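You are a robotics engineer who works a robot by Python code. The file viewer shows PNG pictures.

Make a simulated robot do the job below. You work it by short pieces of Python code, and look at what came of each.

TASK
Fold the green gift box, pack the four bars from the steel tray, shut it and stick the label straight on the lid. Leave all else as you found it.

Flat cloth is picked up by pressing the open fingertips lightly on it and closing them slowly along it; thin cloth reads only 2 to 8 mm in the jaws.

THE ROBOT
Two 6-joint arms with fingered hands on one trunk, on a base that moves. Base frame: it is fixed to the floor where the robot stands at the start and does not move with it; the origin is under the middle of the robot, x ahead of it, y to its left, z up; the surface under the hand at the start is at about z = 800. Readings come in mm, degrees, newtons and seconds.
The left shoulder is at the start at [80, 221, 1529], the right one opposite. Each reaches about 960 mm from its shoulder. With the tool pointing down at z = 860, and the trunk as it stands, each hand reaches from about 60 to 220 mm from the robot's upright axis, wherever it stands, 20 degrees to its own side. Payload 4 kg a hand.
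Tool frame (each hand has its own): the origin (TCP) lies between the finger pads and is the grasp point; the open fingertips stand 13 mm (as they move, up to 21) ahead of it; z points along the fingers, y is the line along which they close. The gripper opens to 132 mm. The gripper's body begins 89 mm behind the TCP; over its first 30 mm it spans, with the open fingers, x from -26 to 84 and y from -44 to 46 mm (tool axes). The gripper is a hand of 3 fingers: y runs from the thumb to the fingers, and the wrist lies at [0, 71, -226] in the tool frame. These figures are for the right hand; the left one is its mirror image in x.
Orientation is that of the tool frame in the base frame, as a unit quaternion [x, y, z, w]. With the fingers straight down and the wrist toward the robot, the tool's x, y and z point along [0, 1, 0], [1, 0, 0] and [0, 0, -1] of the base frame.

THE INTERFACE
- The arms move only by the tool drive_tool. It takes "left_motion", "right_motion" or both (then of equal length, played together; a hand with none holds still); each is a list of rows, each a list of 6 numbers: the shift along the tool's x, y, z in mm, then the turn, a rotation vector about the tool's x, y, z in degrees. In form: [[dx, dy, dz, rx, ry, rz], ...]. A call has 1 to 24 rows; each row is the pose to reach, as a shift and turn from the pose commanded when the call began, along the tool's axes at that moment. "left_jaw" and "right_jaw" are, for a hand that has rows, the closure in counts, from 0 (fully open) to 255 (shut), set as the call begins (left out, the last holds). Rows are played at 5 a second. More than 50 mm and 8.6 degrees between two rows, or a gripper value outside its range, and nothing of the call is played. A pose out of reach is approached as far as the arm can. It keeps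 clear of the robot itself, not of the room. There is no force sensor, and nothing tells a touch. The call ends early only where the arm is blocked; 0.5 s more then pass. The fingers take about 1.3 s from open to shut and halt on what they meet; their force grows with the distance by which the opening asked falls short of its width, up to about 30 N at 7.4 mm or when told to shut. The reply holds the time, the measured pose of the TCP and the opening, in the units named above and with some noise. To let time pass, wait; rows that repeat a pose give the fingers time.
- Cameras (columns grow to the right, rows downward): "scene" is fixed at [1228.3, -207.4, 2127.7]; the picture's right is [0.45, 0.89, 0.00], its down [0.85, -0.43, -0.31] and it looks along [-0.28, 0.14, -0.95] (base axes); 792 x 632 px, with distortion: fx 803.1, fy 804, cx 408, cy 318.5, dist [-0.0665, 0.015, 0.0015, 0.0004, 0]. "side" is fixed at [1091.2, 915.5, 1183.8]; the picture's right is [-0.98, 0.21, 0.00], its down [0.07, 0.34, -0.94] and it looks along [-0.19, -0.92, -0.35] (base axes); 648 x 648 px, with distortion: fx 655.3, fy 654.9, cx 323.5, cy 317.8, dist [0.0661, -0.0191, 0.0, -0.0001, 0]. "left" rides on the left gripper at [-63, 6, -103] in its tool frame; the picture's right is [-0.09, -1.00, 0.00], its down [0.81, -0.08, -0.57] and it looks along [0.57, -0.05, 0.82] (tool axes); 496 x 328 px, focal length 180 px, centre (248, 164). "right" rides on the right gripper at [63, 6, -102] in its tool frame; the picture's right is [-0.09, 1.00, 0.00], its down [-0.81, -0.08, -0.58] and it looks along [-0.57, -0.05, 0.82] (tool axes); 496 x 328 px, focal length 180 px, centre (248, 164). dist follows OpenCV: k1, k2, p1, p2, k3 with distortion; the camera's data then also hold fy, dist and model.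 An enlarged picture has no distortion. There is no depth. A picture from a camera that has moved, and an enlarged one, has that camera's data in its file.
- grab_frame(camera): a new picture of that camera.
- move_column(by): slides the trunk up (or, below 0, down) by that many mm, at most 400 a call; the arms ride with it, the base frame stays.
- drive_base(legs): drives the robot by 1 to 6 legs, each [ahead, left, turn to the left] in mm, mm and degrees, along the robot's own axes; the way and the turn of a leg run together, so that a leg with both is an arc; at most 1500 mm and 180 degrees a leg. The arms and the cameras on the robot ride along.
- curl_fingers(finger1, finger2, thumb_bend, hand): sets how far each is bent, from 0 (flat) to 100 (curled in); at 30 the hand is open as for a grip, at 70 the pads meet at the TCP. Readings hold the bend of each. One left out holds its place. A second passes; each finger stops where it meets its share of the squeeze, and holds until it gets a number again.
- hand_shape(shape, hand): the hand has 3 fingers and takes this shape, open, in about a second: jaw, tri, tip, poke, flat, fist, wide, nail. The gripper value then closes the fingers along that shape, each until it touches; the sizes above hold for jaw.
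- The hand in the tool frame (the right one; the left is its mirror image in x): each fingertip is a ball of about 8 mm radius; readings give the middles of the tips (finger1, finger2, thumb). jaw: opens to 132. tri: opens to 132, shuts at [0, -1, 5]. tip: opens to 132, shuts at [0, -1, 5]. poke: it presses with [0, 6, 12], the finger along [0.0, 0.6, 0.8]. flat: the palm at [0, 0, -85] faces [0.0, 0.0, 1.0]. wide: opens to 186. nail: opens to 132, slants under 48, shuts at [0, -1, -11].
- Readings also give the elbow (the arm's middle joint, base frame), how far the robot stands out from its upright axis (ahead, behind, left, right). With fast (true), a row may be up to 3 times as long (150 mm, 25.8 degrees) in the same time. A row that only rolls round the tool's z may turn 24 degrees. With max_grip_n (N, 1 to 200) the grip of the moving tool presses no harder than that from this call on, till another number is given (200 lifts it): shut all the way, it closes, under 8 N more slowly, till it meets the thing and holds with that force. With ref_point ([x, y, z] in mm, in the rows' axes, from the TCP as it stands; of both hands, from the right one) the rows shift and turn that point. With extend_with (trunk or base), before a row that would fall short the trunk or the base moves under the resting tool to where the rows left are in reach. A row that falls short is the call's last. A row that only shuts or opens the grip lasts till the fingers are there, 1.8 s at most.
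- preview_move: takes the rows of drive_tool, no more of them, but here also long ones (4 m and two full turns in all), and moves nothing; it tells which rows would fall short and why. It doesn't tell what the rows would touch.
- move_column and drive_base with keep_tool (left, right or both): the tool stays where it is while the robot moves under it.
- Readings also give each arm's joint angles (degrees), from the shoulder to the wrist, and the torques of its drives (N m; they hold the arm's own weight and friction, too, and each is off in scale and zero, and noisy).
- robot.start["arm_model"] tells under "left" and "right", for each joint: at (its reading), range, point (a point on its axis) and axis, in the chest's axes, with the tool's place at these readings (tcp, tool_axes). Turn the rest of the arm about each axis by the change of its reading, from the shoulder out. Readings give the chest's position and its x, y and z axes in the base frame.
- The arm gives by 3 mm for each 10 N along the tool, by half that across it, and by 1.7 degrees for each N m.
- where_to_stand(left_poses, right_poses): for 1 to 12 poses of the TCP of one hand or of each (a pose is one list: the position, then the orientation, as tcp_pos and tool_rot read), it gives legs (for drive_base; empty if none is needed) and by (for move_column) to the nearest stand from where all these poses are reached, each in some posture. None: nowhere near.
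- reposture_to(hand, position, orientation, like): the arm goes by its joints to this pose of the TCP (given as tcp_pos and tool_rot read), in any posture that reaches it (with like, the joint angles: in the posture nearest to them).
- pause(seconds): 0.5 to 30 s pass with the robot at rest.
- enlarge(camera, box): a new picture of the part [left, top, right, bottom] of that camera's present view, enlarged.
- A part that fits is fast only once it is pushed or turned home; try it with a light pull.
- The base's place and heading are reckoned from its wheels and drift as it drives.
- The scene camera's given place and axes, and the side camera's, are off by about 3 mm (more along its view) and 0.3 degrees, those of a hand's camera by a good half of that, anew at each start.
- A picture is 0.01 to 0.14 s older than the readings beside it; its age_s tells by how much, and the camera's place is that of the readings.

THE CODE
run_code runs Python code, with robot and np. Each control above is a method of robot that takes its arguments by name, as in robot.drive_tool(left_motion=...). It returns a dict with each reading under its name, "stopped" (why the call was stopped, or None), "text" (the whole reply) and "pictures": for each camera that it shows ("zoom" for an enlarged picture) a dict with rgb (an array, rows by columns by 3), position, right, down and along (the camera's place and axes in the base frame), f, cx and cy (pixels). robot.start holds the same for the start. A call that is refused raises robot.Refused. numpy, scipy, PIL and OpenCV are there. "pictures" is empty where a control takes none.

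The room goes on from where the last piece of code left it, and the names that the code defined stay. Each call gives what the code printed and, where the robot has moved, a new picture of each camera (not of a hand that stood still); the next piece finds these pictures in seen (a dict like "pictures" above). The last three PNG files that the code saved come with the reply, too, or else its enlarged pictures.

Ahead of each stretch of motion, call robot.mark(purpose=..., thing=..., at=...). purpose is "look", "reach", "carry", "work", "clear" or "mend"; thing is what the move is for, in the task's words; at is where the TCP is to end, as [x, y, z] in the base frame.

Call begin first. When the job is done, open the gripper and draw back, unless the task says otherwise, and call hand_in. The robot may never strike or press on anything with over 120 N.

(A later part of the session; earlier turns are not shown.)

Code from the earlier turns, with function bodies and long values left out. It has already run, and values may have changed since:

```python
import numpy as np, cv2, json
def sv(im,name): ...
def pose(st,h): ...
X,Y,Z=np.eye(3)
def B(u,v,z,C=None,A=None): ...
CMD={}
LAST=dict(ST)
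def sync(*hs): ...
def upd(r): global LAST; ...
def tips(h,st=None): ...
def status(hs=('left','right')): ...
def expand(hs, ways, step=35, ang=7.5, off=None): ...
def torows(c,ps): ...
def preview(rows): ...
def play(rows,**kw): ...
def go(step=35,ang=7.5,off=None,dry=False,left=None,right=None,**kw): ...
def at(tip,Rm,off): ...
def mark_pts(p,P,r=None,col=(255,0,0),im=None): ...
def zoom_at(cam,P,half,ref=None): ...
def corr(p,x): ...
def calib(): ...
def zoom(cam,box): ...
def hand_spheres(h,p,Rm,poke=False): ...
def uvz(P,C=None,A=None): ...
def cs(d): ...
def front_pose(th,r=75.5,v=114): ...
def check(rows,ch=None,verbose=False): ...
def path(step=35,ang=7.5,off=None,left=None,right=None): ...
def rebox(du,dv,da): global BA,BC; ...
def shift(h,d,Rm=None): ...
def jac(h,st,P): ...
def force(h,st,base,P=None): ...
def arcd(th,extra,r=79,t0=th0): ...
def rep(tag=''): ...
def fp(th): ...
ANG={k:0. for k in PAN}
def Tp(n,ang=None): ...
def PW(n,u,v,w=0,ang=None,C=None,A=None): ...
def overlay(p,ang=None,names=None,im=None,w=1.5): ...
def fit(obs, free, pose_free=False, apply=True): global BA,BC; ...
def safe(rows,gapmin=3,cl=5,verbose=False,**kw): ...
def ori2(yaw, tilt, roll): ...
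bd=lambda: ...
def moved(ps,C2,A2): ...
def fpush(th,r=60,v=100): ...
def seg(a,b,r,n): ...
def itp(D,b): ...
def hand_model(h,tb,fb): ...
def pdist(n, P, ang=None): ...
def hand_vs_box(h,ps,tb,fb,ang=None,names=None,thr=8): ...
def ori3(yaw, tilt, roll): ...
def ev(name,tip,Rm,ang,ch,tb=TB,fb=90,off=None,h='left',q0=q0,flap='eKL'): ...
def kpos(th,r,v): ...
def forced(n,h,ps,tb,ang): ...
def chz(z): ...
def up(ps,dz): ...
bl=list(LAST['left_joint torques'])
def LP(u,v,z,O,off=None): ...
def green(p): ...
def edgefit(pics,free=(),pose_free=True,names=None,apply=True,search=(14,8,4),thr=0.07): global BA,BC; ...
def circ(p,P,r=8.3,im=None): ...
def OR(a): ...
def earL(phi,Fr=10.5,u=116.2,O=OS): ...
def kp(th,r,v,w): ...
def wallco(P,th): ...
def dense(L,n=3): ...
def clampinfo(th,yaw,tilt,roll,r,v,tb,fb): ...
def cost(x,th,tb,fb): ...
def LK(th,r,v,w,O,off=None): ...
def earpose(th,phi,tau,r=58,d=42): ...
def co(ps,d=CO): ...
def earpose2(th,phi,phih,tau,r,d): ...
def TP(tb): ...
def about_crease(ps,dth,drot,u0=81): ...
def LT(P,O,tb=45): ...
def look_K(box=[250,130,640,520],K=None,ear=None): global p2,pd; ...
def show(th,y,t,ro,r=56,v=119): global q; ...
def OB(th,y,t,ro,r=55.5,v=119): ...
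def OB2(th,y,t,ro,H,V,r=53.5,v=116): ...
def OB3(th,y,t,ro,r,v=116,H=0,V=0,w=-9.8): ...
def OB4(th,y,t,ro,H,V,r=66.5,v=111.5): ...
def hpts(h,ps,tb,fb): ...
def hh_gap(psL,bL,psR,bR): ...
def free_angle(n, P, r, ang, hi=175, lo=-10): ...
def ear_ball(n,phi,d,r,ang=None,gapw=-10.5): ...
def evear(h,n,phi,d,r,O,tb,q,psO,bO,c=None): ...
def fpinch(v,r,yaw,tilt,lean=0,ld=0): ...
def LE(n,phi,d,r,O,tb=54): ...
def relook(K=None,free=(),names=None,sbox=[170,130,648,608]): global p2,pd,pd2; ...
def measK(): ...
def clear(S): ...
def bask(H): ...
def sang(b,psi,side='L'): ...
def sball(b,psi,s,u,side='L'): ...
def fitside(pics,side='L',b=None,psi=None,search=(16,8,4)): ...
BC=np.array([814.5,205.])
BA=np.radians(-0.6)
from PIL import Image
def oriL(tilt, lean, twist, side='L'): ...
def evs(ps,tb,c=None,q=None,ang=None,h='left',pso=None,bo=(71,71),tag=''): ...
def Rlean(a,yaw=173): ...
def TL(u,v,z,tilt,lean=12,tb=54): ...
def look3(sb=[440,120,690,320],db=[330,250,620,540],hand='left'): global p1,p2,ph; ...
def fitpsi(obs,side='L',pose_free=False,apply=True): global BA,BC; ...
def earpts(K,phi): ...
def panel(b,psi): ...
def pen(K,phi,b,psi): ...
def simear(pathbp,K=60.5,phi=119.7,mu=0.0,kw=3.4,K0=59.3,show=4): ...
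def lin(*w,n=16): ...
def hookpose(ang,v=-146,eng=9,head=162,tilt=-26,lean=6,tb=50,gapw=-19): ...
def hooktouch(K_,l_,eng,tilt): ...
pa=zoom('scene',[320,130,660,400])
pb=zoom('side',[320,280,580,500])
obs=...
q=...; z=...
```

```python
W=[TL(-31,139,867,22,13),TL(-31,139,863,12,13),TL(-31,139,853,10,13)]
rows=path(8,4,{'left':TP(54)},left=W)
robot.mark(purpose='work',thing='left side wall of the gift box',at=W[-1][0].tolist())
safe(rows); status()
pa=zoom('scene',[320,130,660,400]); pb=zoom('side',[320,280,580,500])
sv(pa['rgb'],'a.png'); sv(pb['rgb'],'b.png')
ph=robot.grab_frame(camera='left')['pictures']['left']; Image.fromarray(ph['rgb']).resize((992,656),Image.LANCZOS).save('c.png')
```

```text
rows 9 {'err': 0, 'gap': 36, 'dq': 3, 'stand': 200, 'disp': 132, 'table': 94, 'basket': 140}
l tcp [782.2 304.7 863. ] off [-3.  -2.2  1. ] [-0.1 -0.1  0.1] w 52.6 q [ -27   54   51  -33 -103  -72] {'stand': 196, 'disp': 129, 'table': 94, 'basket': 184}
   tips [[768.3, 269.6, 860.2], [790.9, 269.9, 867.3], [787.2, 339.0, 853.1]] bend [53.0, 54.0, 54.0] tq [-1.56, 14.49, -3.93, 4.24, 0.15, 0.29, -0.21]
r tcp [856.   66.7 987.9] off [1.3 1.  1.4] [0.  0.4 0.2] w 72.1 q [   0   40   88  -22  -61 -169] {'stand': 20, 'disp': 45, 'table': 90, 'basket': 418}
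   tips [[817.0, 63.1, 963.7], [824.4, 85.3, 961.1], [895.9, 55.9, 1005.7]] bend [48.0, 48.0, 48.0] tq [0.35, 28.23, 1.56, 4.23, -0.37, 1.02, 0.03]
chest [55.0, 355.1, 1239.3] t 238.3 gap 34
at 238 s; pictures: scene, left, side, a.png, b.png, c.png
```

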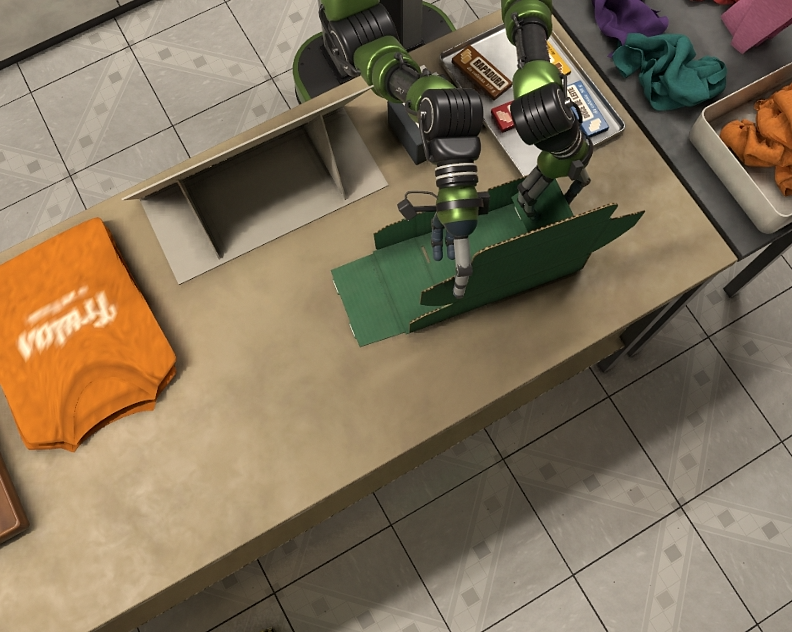

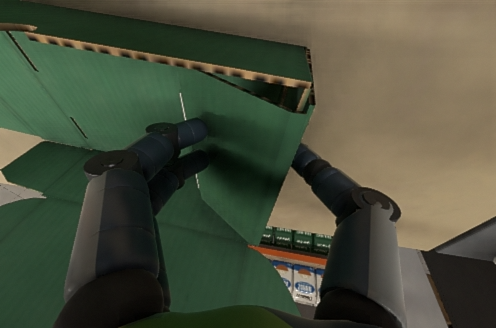

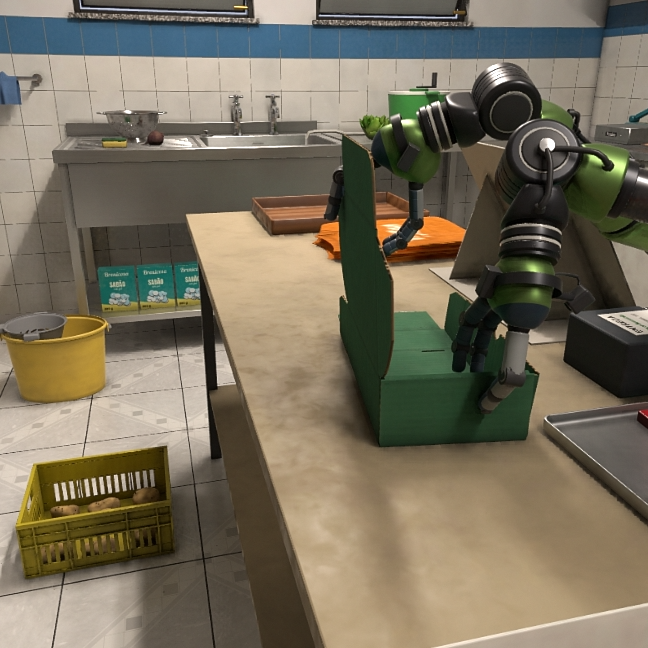

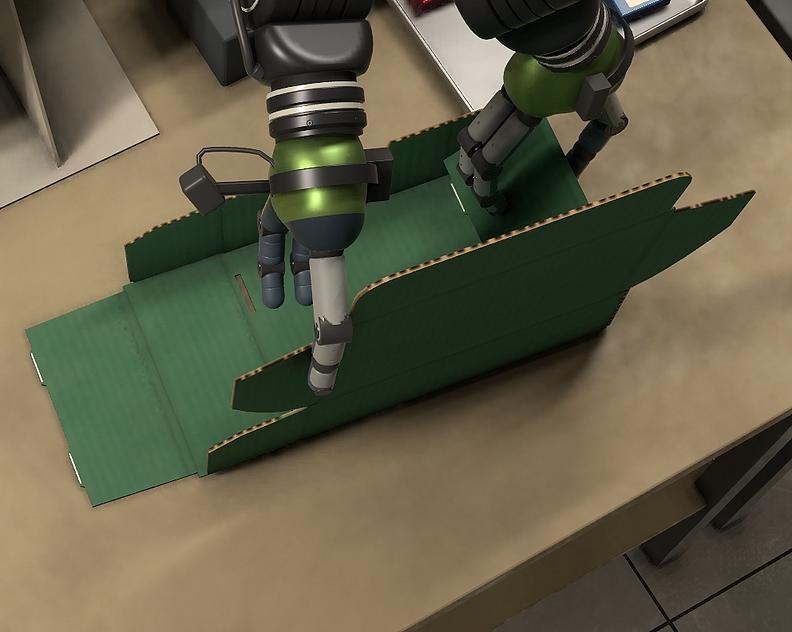

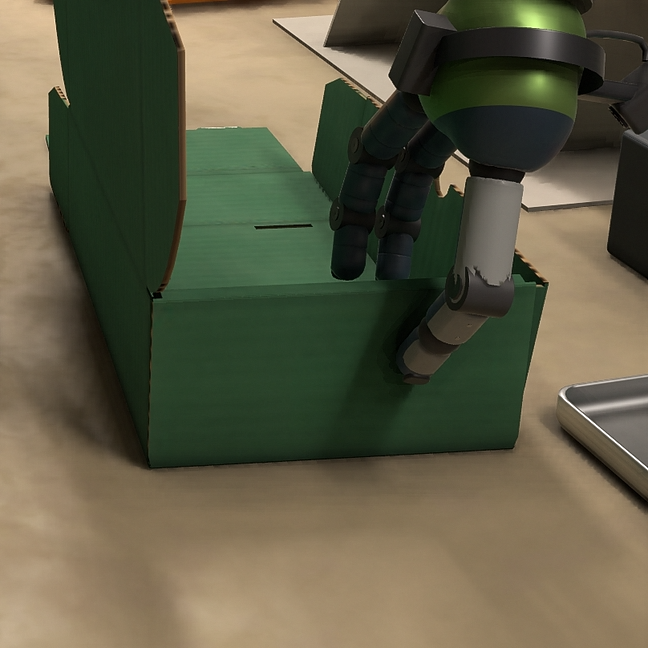

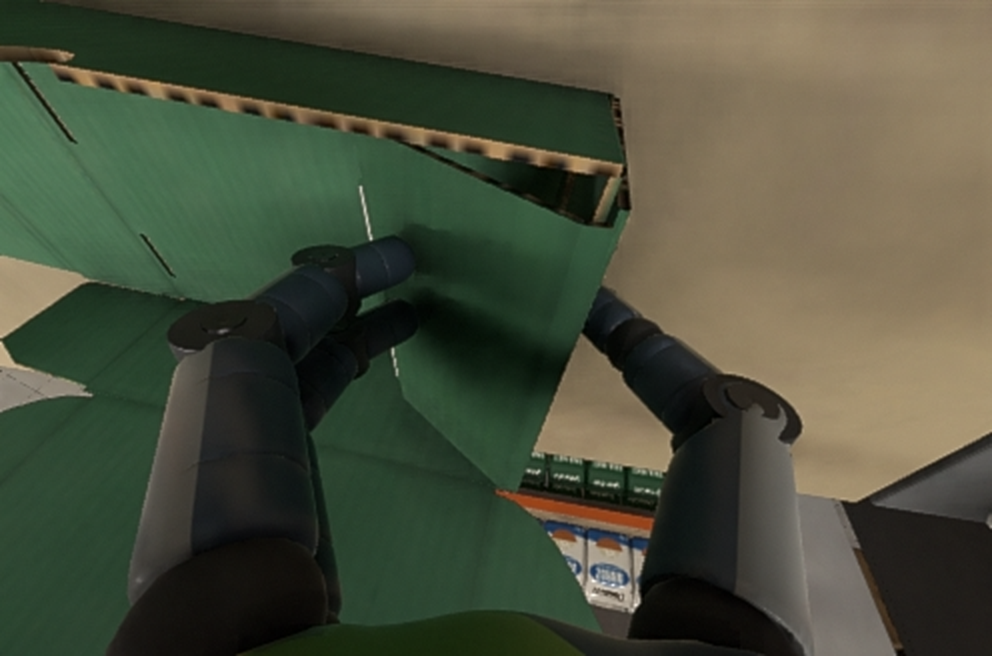

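```python
W=[TL(-31,139,849,10,13,tb=61)]
rows=path(7,4,left=W)
robot.mark(purpose='work',thing='left side wall of the gift box',at=W[-1][0].tolist())
safe(rows,left_jaw=197); status(('left',))
def lookL():
    global pa,pb,ph
    pa=zoom('scene',[440,140,660,315]); pb=zoom('side',[340,300,560,480])
    sv(overlay(pa,names=['iL','oL','F','base']),'a.png'); sv(overlay(pb,names=['oL','sL','F','K']),'b.png')
    ph=robot.grab_frame(camera='left')['pictures']['left']; Image.fromarray(ph['rgb']).resize((992,656),Image.LANCZOS).save('c.png')
ANG.update(sang(90,148)); ANG.update(F=82.5,eFL=90,eKL=90); lookL(); print(uvz(tips('left')))
```

```text
rows 2 {'err': 0, 'gap': 42, 'dq': 1, 'stand': 205, 'disp': 133, 'table': 88, 'basket': 178}
l tcp [784.  316.5 857.9] off [-2.5 -1.9  2.1] [-0.  -0.1 -0.1] w 44.6 q [ -26   52   52  -33 -102  -73] {'stand': 206, 'disp': 132, 'table': 89, 'basket': 175}
   tips [[770.1, 284.5, 855.9], [793.0, 287.5, 860.9], [787.5, 344.1, 850.3]] bend [55.0, 58.0, 57.0] tq [0.12, 13.25, -4.13, 4.41, -0.53, -0.06, -0.27]
chest [56.0, 355.1, 1239.4] t 239.3 gap 
[[-41.7  82.5 855.9]
 [-19.2  88.  860.9]
 [-30.7 143.7 850.3]]
at 239 s; pictures: scene, left, side, a.png, b.png, c.png
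```

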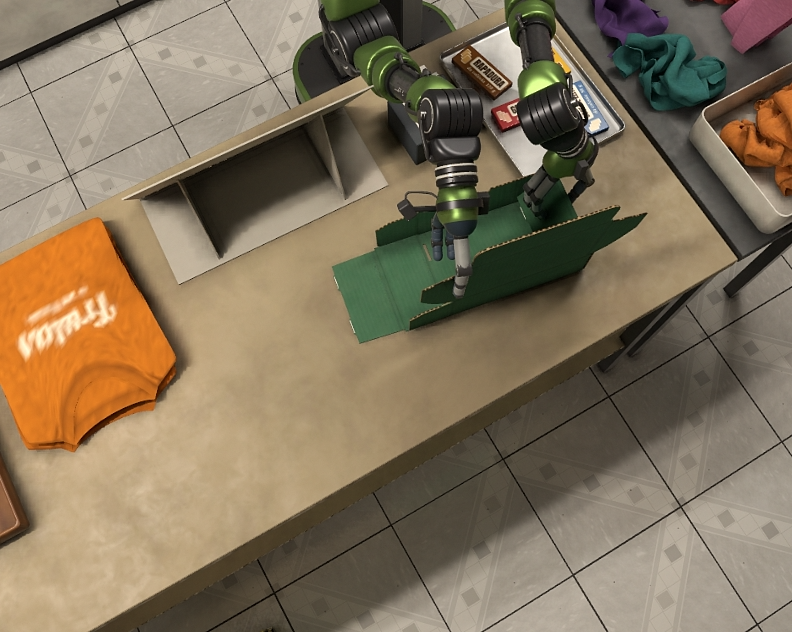

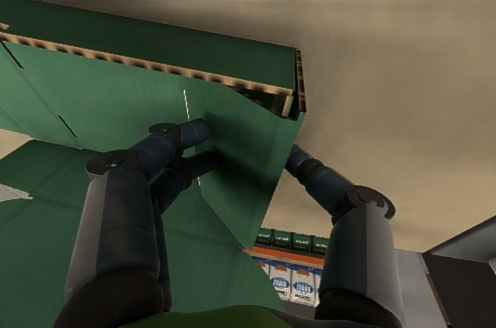

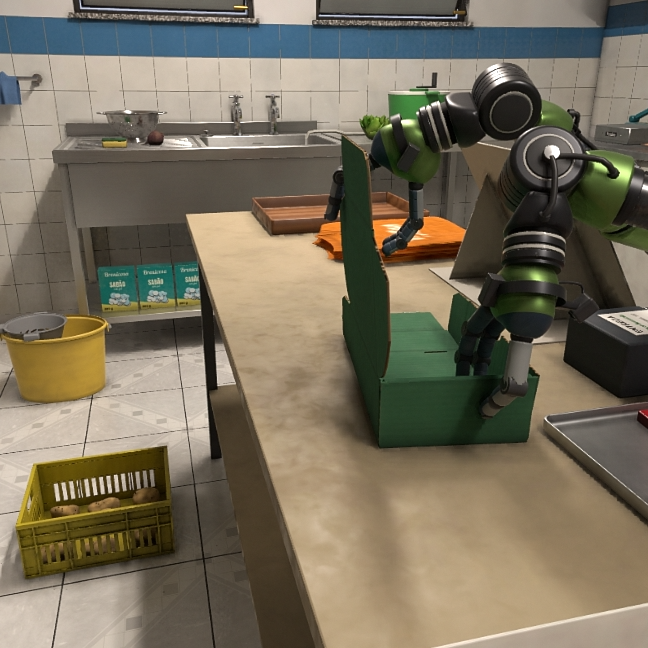

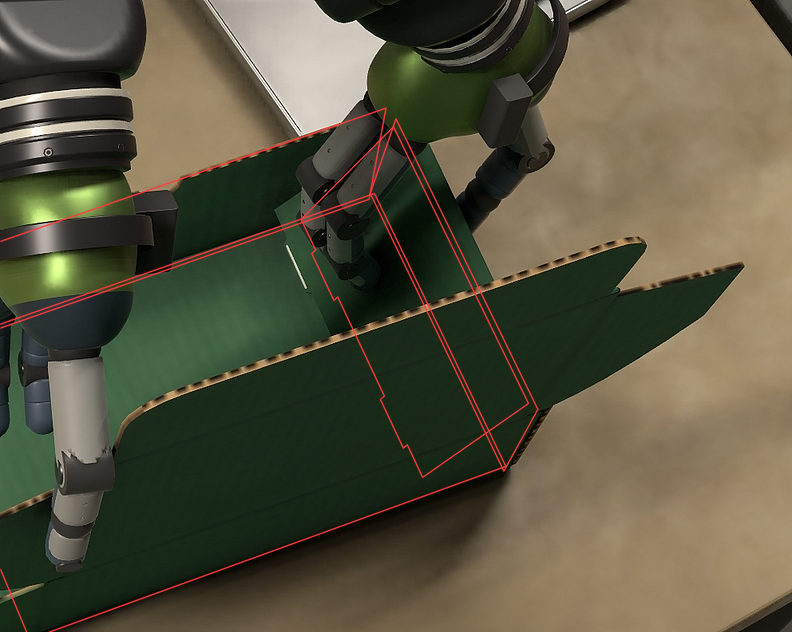

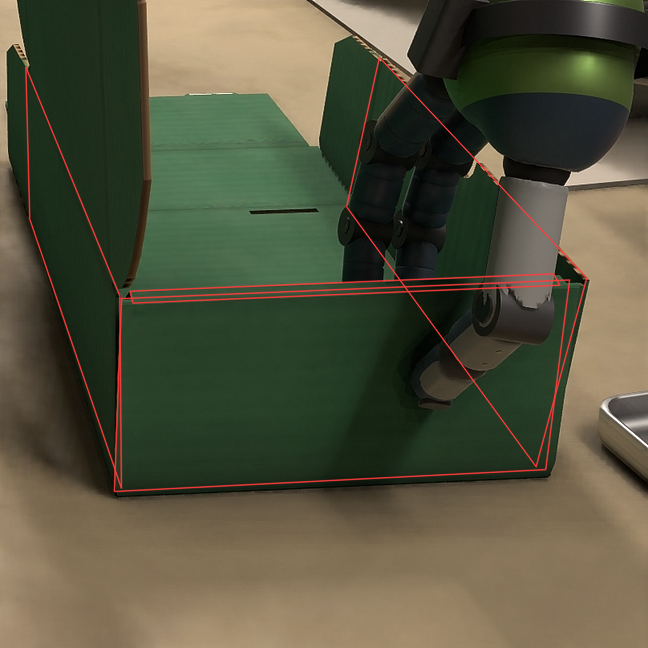

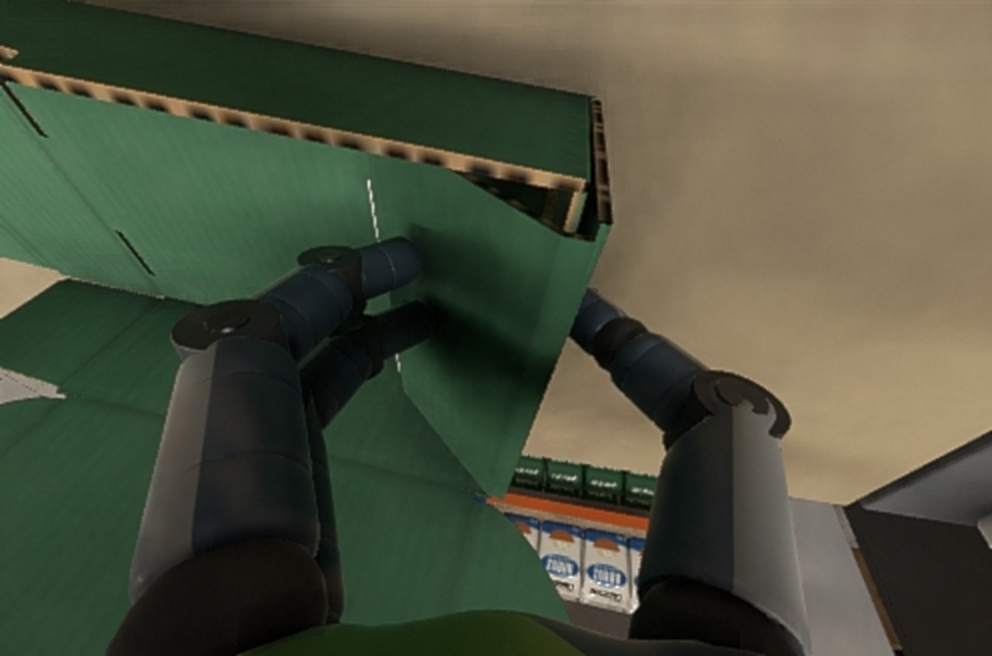

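```python
r=robot.grab_frame(camera='left'); print(r['text'][:1500])
```

```text
taken
at 239 s; pictures: none, as the robot has not moved
```

```python
c0=CMD['left']; ev_=np.array([-np.sin(BA),np.cos(BA),0])
rows={'left':[(c0[0]+ev_*a-Z*b,c0[1]) for a,b in ((1,1.5),(5,3),(9,4.5),(11,6),(11,6),(11,6))]}
robot.mark(purpose='work',thing='left inner wall of the gift box, pressed against the ears',at=rows['left'][-1][0].tolist())
r=safe(rows,left_jaw=255); status(('left',)); print(r['text'][:300])
ANG.update(sang(90,178)); lookL(); print(uvz(tips('left')))
```

```text
rows 6 {'err': 0, 'gap': 50, 'dq': 1, 'stand': 210, 'disp': 135, 'table': 82, 'basket': 169}
l tcp [785.2 327.3 852.9] off [-2.4 -2.   3.1] [ 0.2 -0.2  0. ] w 34.6 q [ -25   51   53  -33 -102  -73] {'stand': 215, 'disp': 137, 'table': 85, 'basket': 167}
   tips [[771.8, 302.1, 850.9], [795.4, 302.4, 854.9], [788.4, 351.0, 846.2]] bend [59.0, 61.0, 60.0] tq [-0.38, 13.41, -3.42, 4.68, -0.19, 0.03, -0.28]
chest [56.1, 355.4, 1239.4] t 241.1 gap 
clock: 241.1
left_tcp_pos: [785.2, 327.3, 852.9]
left_tool_rot: [0.989, -0.043, 0.11, 0.091]
left_width: 34.6
left_shape: jaw
left_bend: [59.0, 61.0, 60.0]
left_fingertips: [[-11.8, 25.8, 3.9], [12.0, 23.7, 4.9], [0.1, -24.7, 2.6]]
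left_joint angles: [-24.9, 51.4, 0.0, 53.2, -33.2, -101.8, -73.4]
le
[[-41.8 100.2 850.9]
 [-18.5 103.  854.9]
 [-30.6 150.6 846.2]]
at 242 s; pictures: scene, left, side, a.png, b.png, c.png
```

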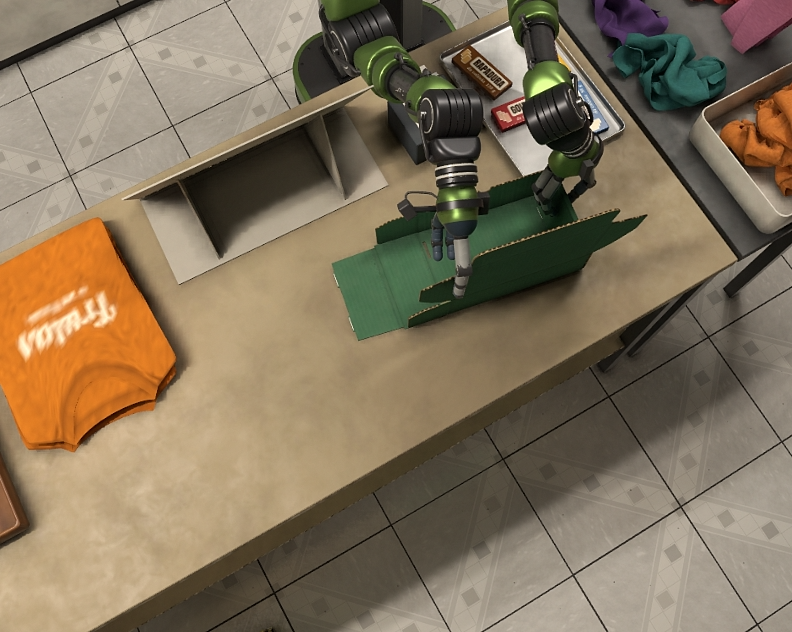

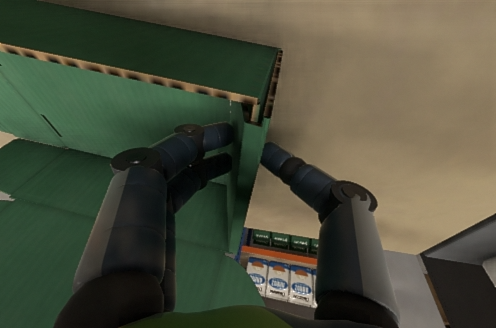

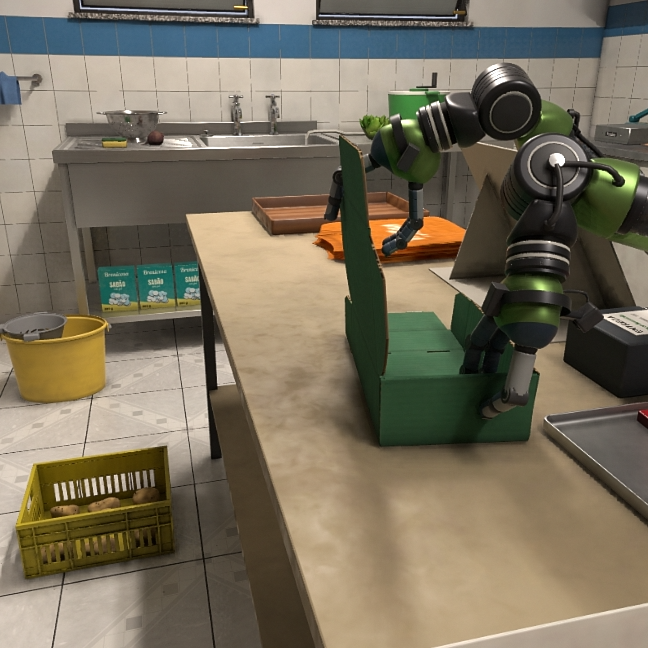

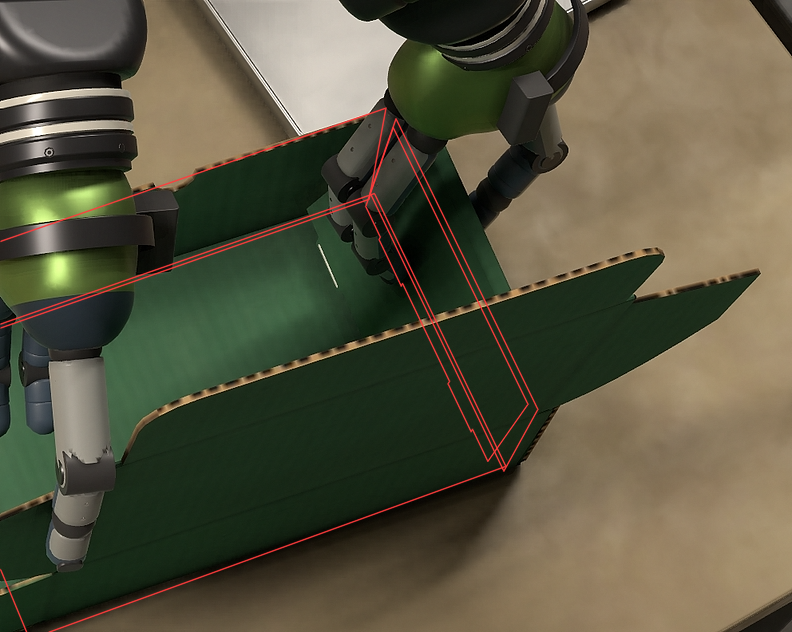

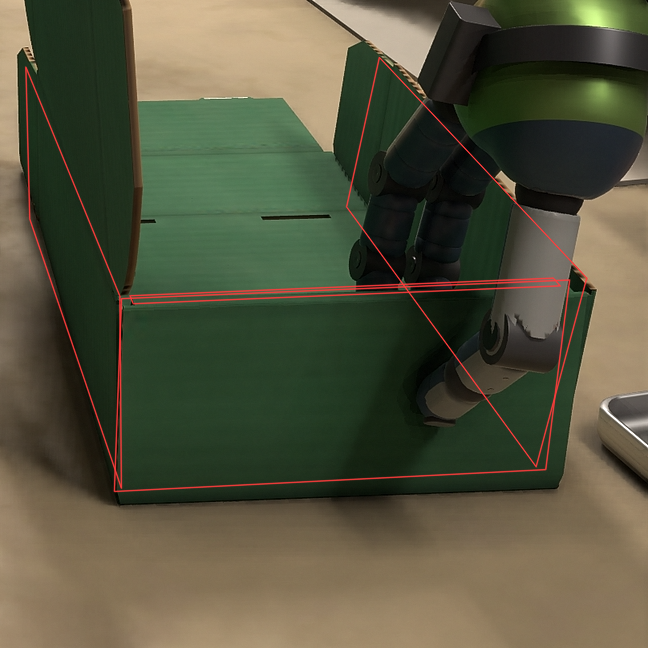

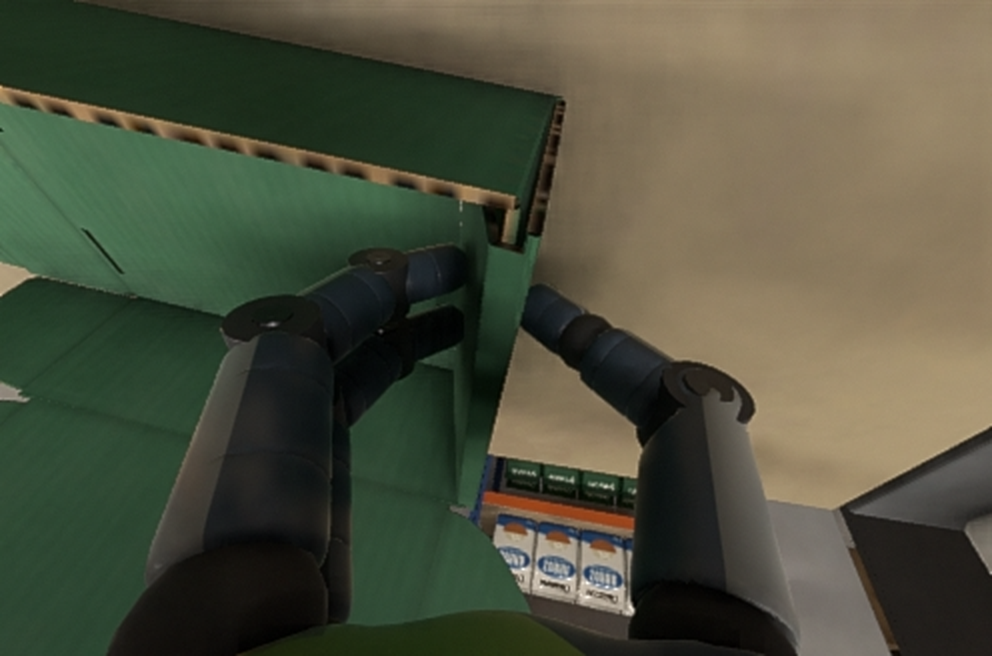

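```python
r=upd(robot.pause(seconds=2)); status(('left',)); lookL()
```

```text
l tcp [784.9 328.4 851.5] off [-2.7 -0.9  1.7] [-0.1 -0.2 -0.1] w 21.1 q [ -25   51   53  -33 -102  -73] {'stand': 215, 'disp': 136, 'table': 83, 'basket': 166}
   tips [[772.7, 312.6, 847.4], [796.0, 312.7, 852.3], [786.9, 342.8, 847.0]] bend [66.0, 66.0, 64.0] tq [-0.45, 15.63, -3.67, 5.69, -0.2, 0.52, -0.1]
chest [56.4, 355.3, 1239.4] t 244.0 gap
at 244 s; pictures: scene, side, a.png, b.png, c.png
```

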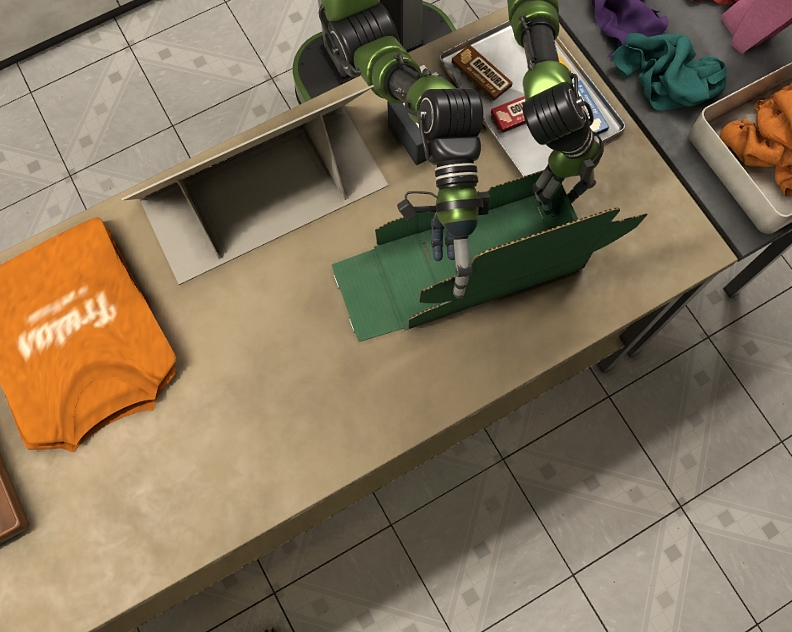

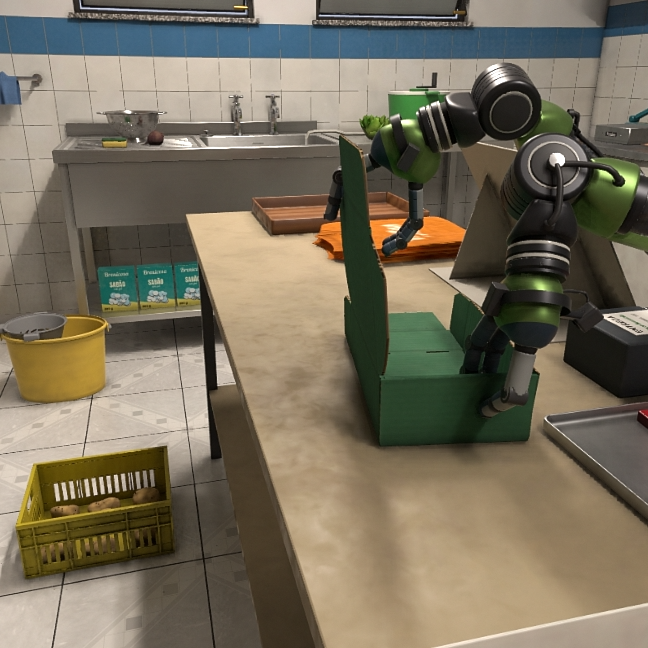

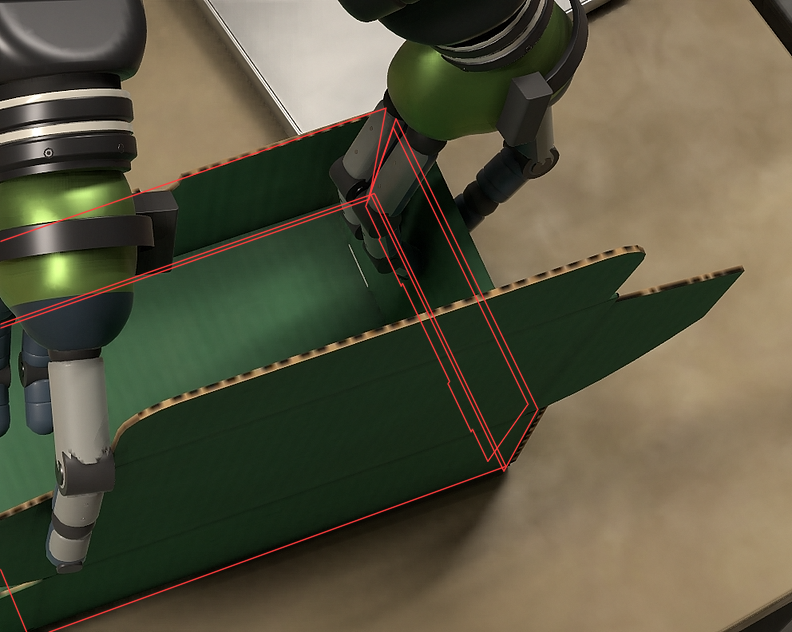

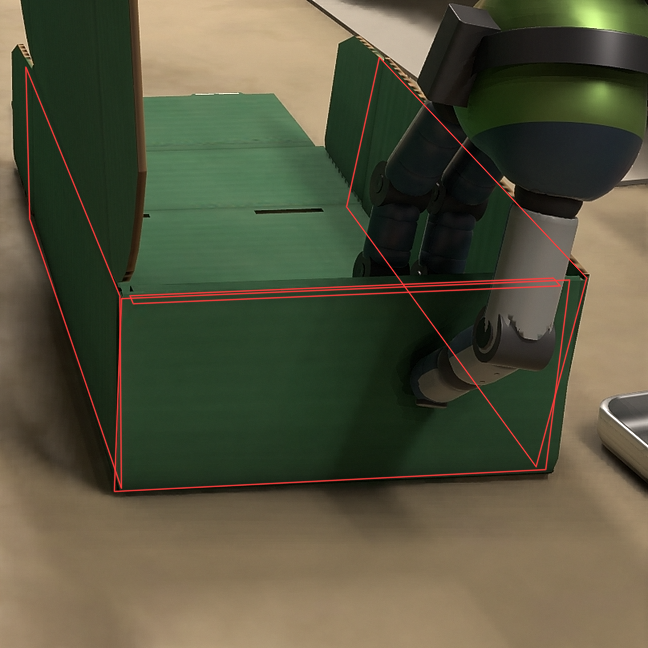

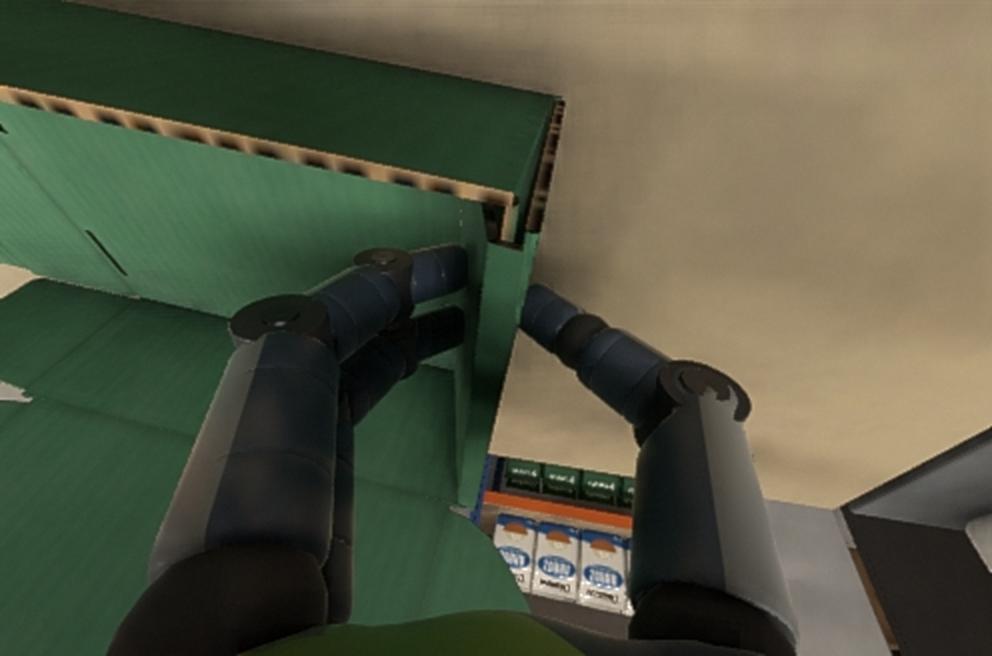

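```python
pa=zoom('scene',[320,130,660,400]); pb=zoom('side',[340,300,560,480])
edgefit([pa,pb],names=['iR','oR'],search=(20,10,6,4))
sv(overlay(pa,names=['iR','oR','iL','oL','F','base','K']),'a.png'); sv(overlay(pb,names=['oL','sL','F','K']),'b.png')
z=zoom('left',[170,30,330,136]); sv(z['rgb'],'c.png'); print(uvz(tips('left')))
```

```text
{} [-1.6  3.3 -1.4] med 0.45 {'iR': 69, 'oR': 32}
box [801.1 201.3] -7.476306170204299
[[-42.6 106.6 847.4]
 [-19.6 109.8 852.3]
 [-32.5 138.5 847. ]]
at 244 s; pictures: a.png, b.png, c.png
```

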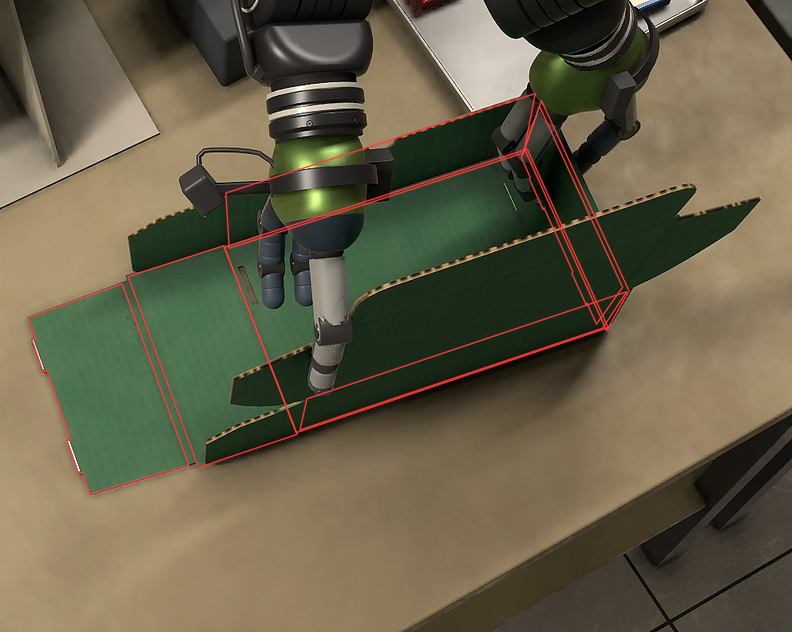

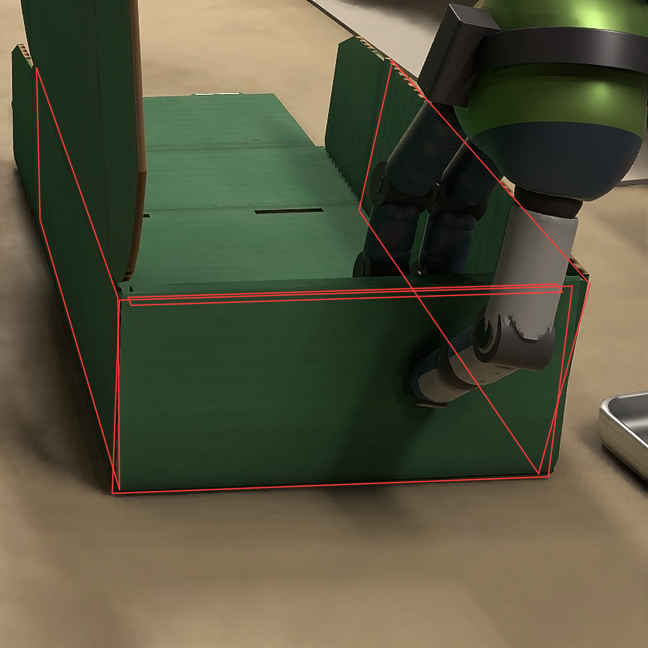

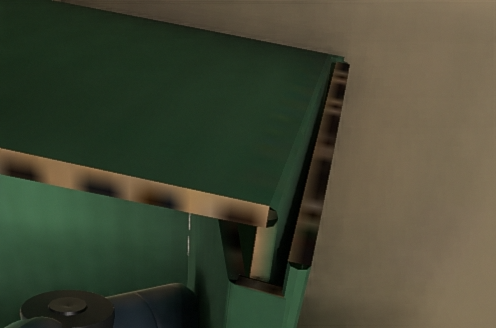

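```python
c0=CMD['left']; ev_=np.array([-np.sin(BA),np.cos(BA),0])
rows={'left':[(c0[0]+ev_*a-Z*b,c0[1]) for a,b in ((0,4),(0,10),(0,16),(0,22),(0,27),(0,30))]}
robot.mark(purpose='work',thing='left inner wall of the gift box, pressed against the ears',at=rows['left'][-1][0].tolist())
r=safe(rows,left_jaw=255,max_grip_n=20); status(('left',)); print(force('left',LAST,bl)[0])
lookL(); print(uvz(tips('left')))
```

```text
rows 6 {'err': 0, 'gap': 63, 'dq': 1, 'stand': 218, 'disp': 129, 'table': 52, 'basket': 165}
l tcp [785.9 328.7 845.9] off [-1.7 -0.6 26.1] [-0.5 -1.3  0.1] w 25.1 q [-25  51  51 -33 -99 -72] {'stand': 215, 'disp': 133, 'table': 76, 'basket': 167}
   tips [[773.6, 311.1, 842.0], [796.3, 309.8, 849.8], [787.1, 341.3, 844.2]] bend [65.0, 65.0, 64.0] tq [-1.2, -4.79, -4.59, -4.25, 2.08, 0.83, -0.21]
chest [48.4, 356.4, 1239.4] t 245.7 gap 
[  6.5  -0.3 -29.3]
[[-41.6 105.3 842. ]
 [-18.9 106.9 849.8]
 [-32.1 137.  844.2]]
at 246 s; pictures: scene, right, left, side, a.png, b.png, c.png
```

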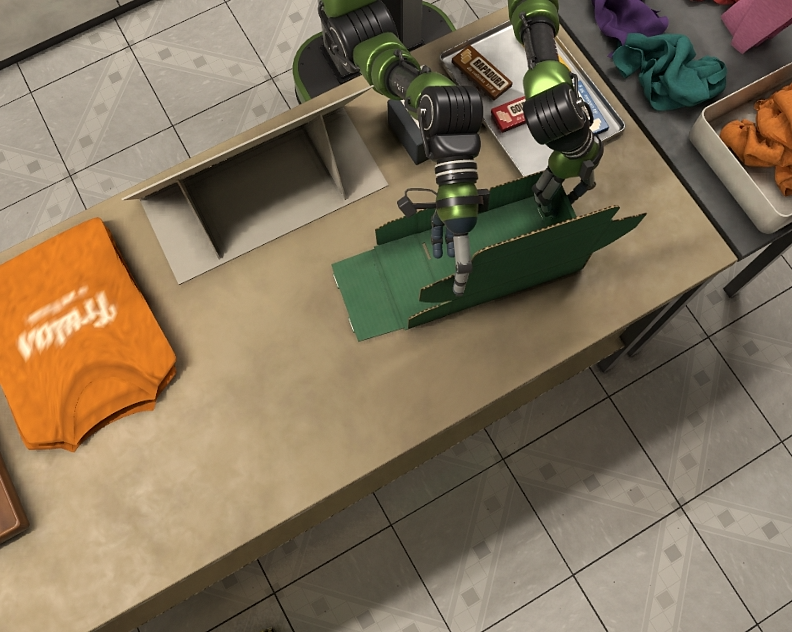

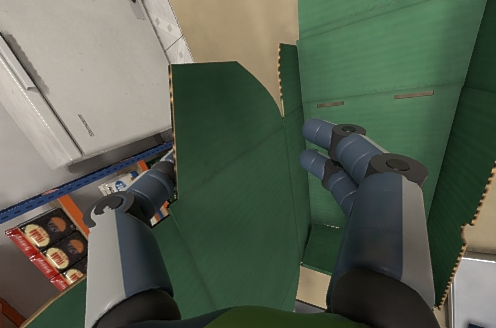

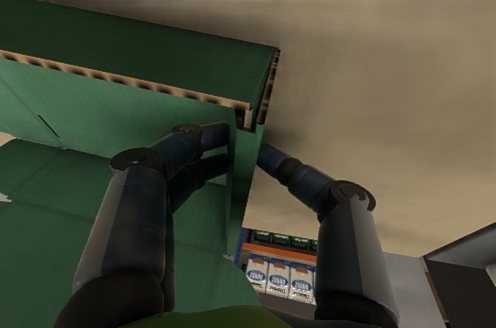

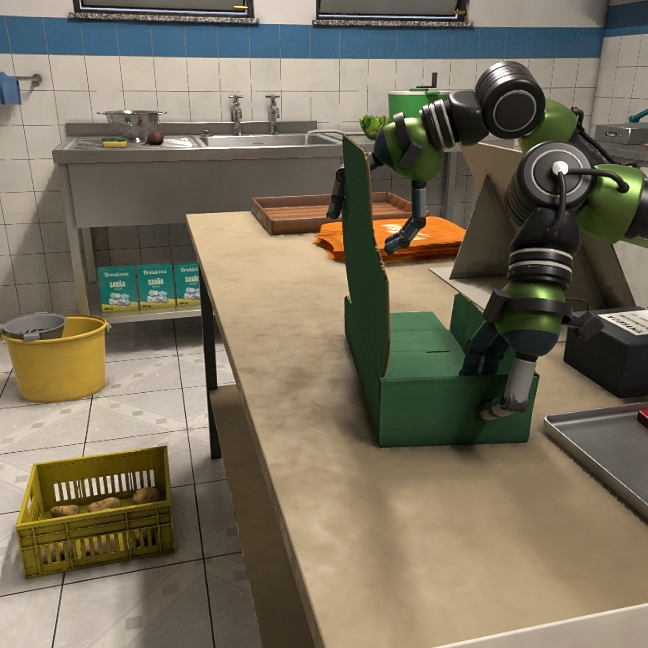

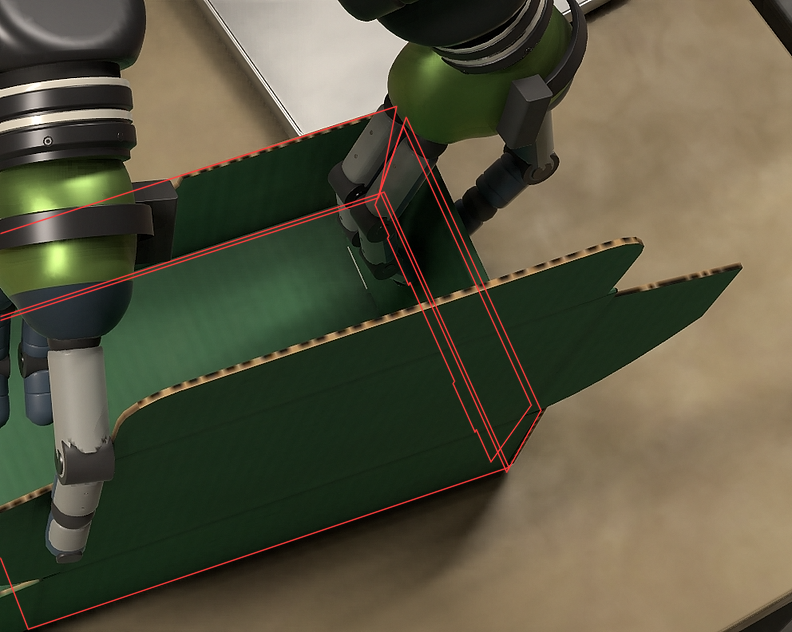

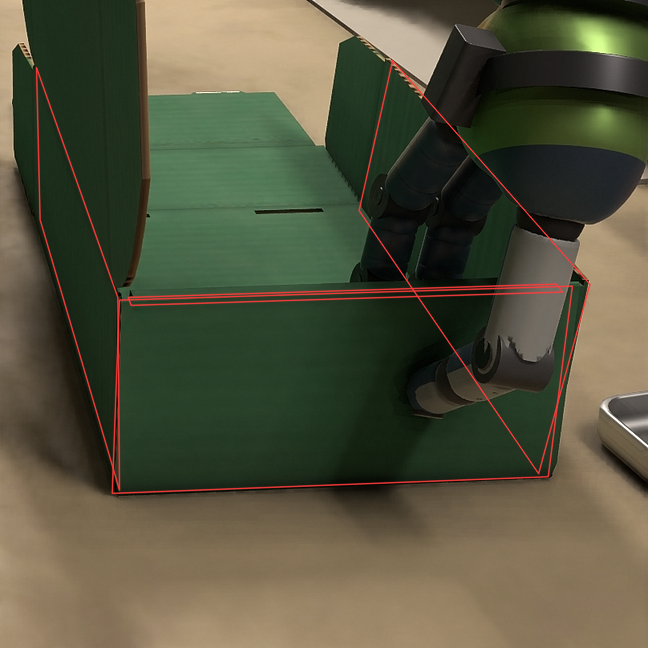

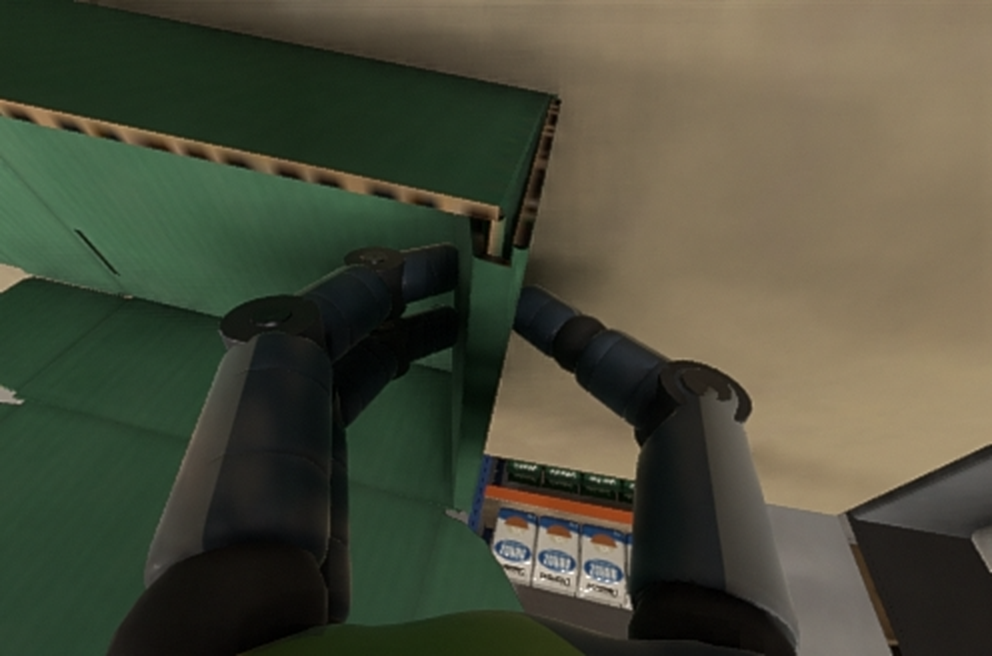

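```python
c0=CMD['left']
rows={'left':[(c0[0]+ev_*a-Z*b,c0[1]) for a,b in ((0,0),(0,0),(-1,1),(-1.5,2),(-2,3),(-2,3))]}
r=safe(rows,left_jaw=255,max_grip_n=10); status(('left',)); print(force('left',LAST,bl)[0])
lookL(); print(uvz(tips('left')))
```

```text
rows 6 {'err': 0, 'gap': 78, 'dq': 7, 'stand': 218, 'disp': 127, 'table': 49, 'basket': 175}
l tcp [788.3 326.2 833.8] off [ 0.9 -1.1 17. ] [-0.3 -0.9  0.1] w 24.3 q [-25  51  50 -33 -98 -71] {'stand': 213, 'disp': 128, 'table': 64, 'basket': 167}
   tips [[776.4, 306.8, 830.2], [798.1, 304.9, 835.8], [790.3, 341.6, 828.1]] bend [63.0, 64.0, 63.0] tq [-0.97, 2.81, -3.6, -0.75, 0.86, -0.43, -0.44]
chest [52.4, 354.7, 1239.2] t 247.2 gap 
[ -0.6   4.3 -14.6]
[[-38.3 101.4 830.2]
 [-16.5 102.4 835.8]
 [-29.  137.7 828.1]]
at 247 s; pictures: scene, left, side, a.png, b.png, c.png
```

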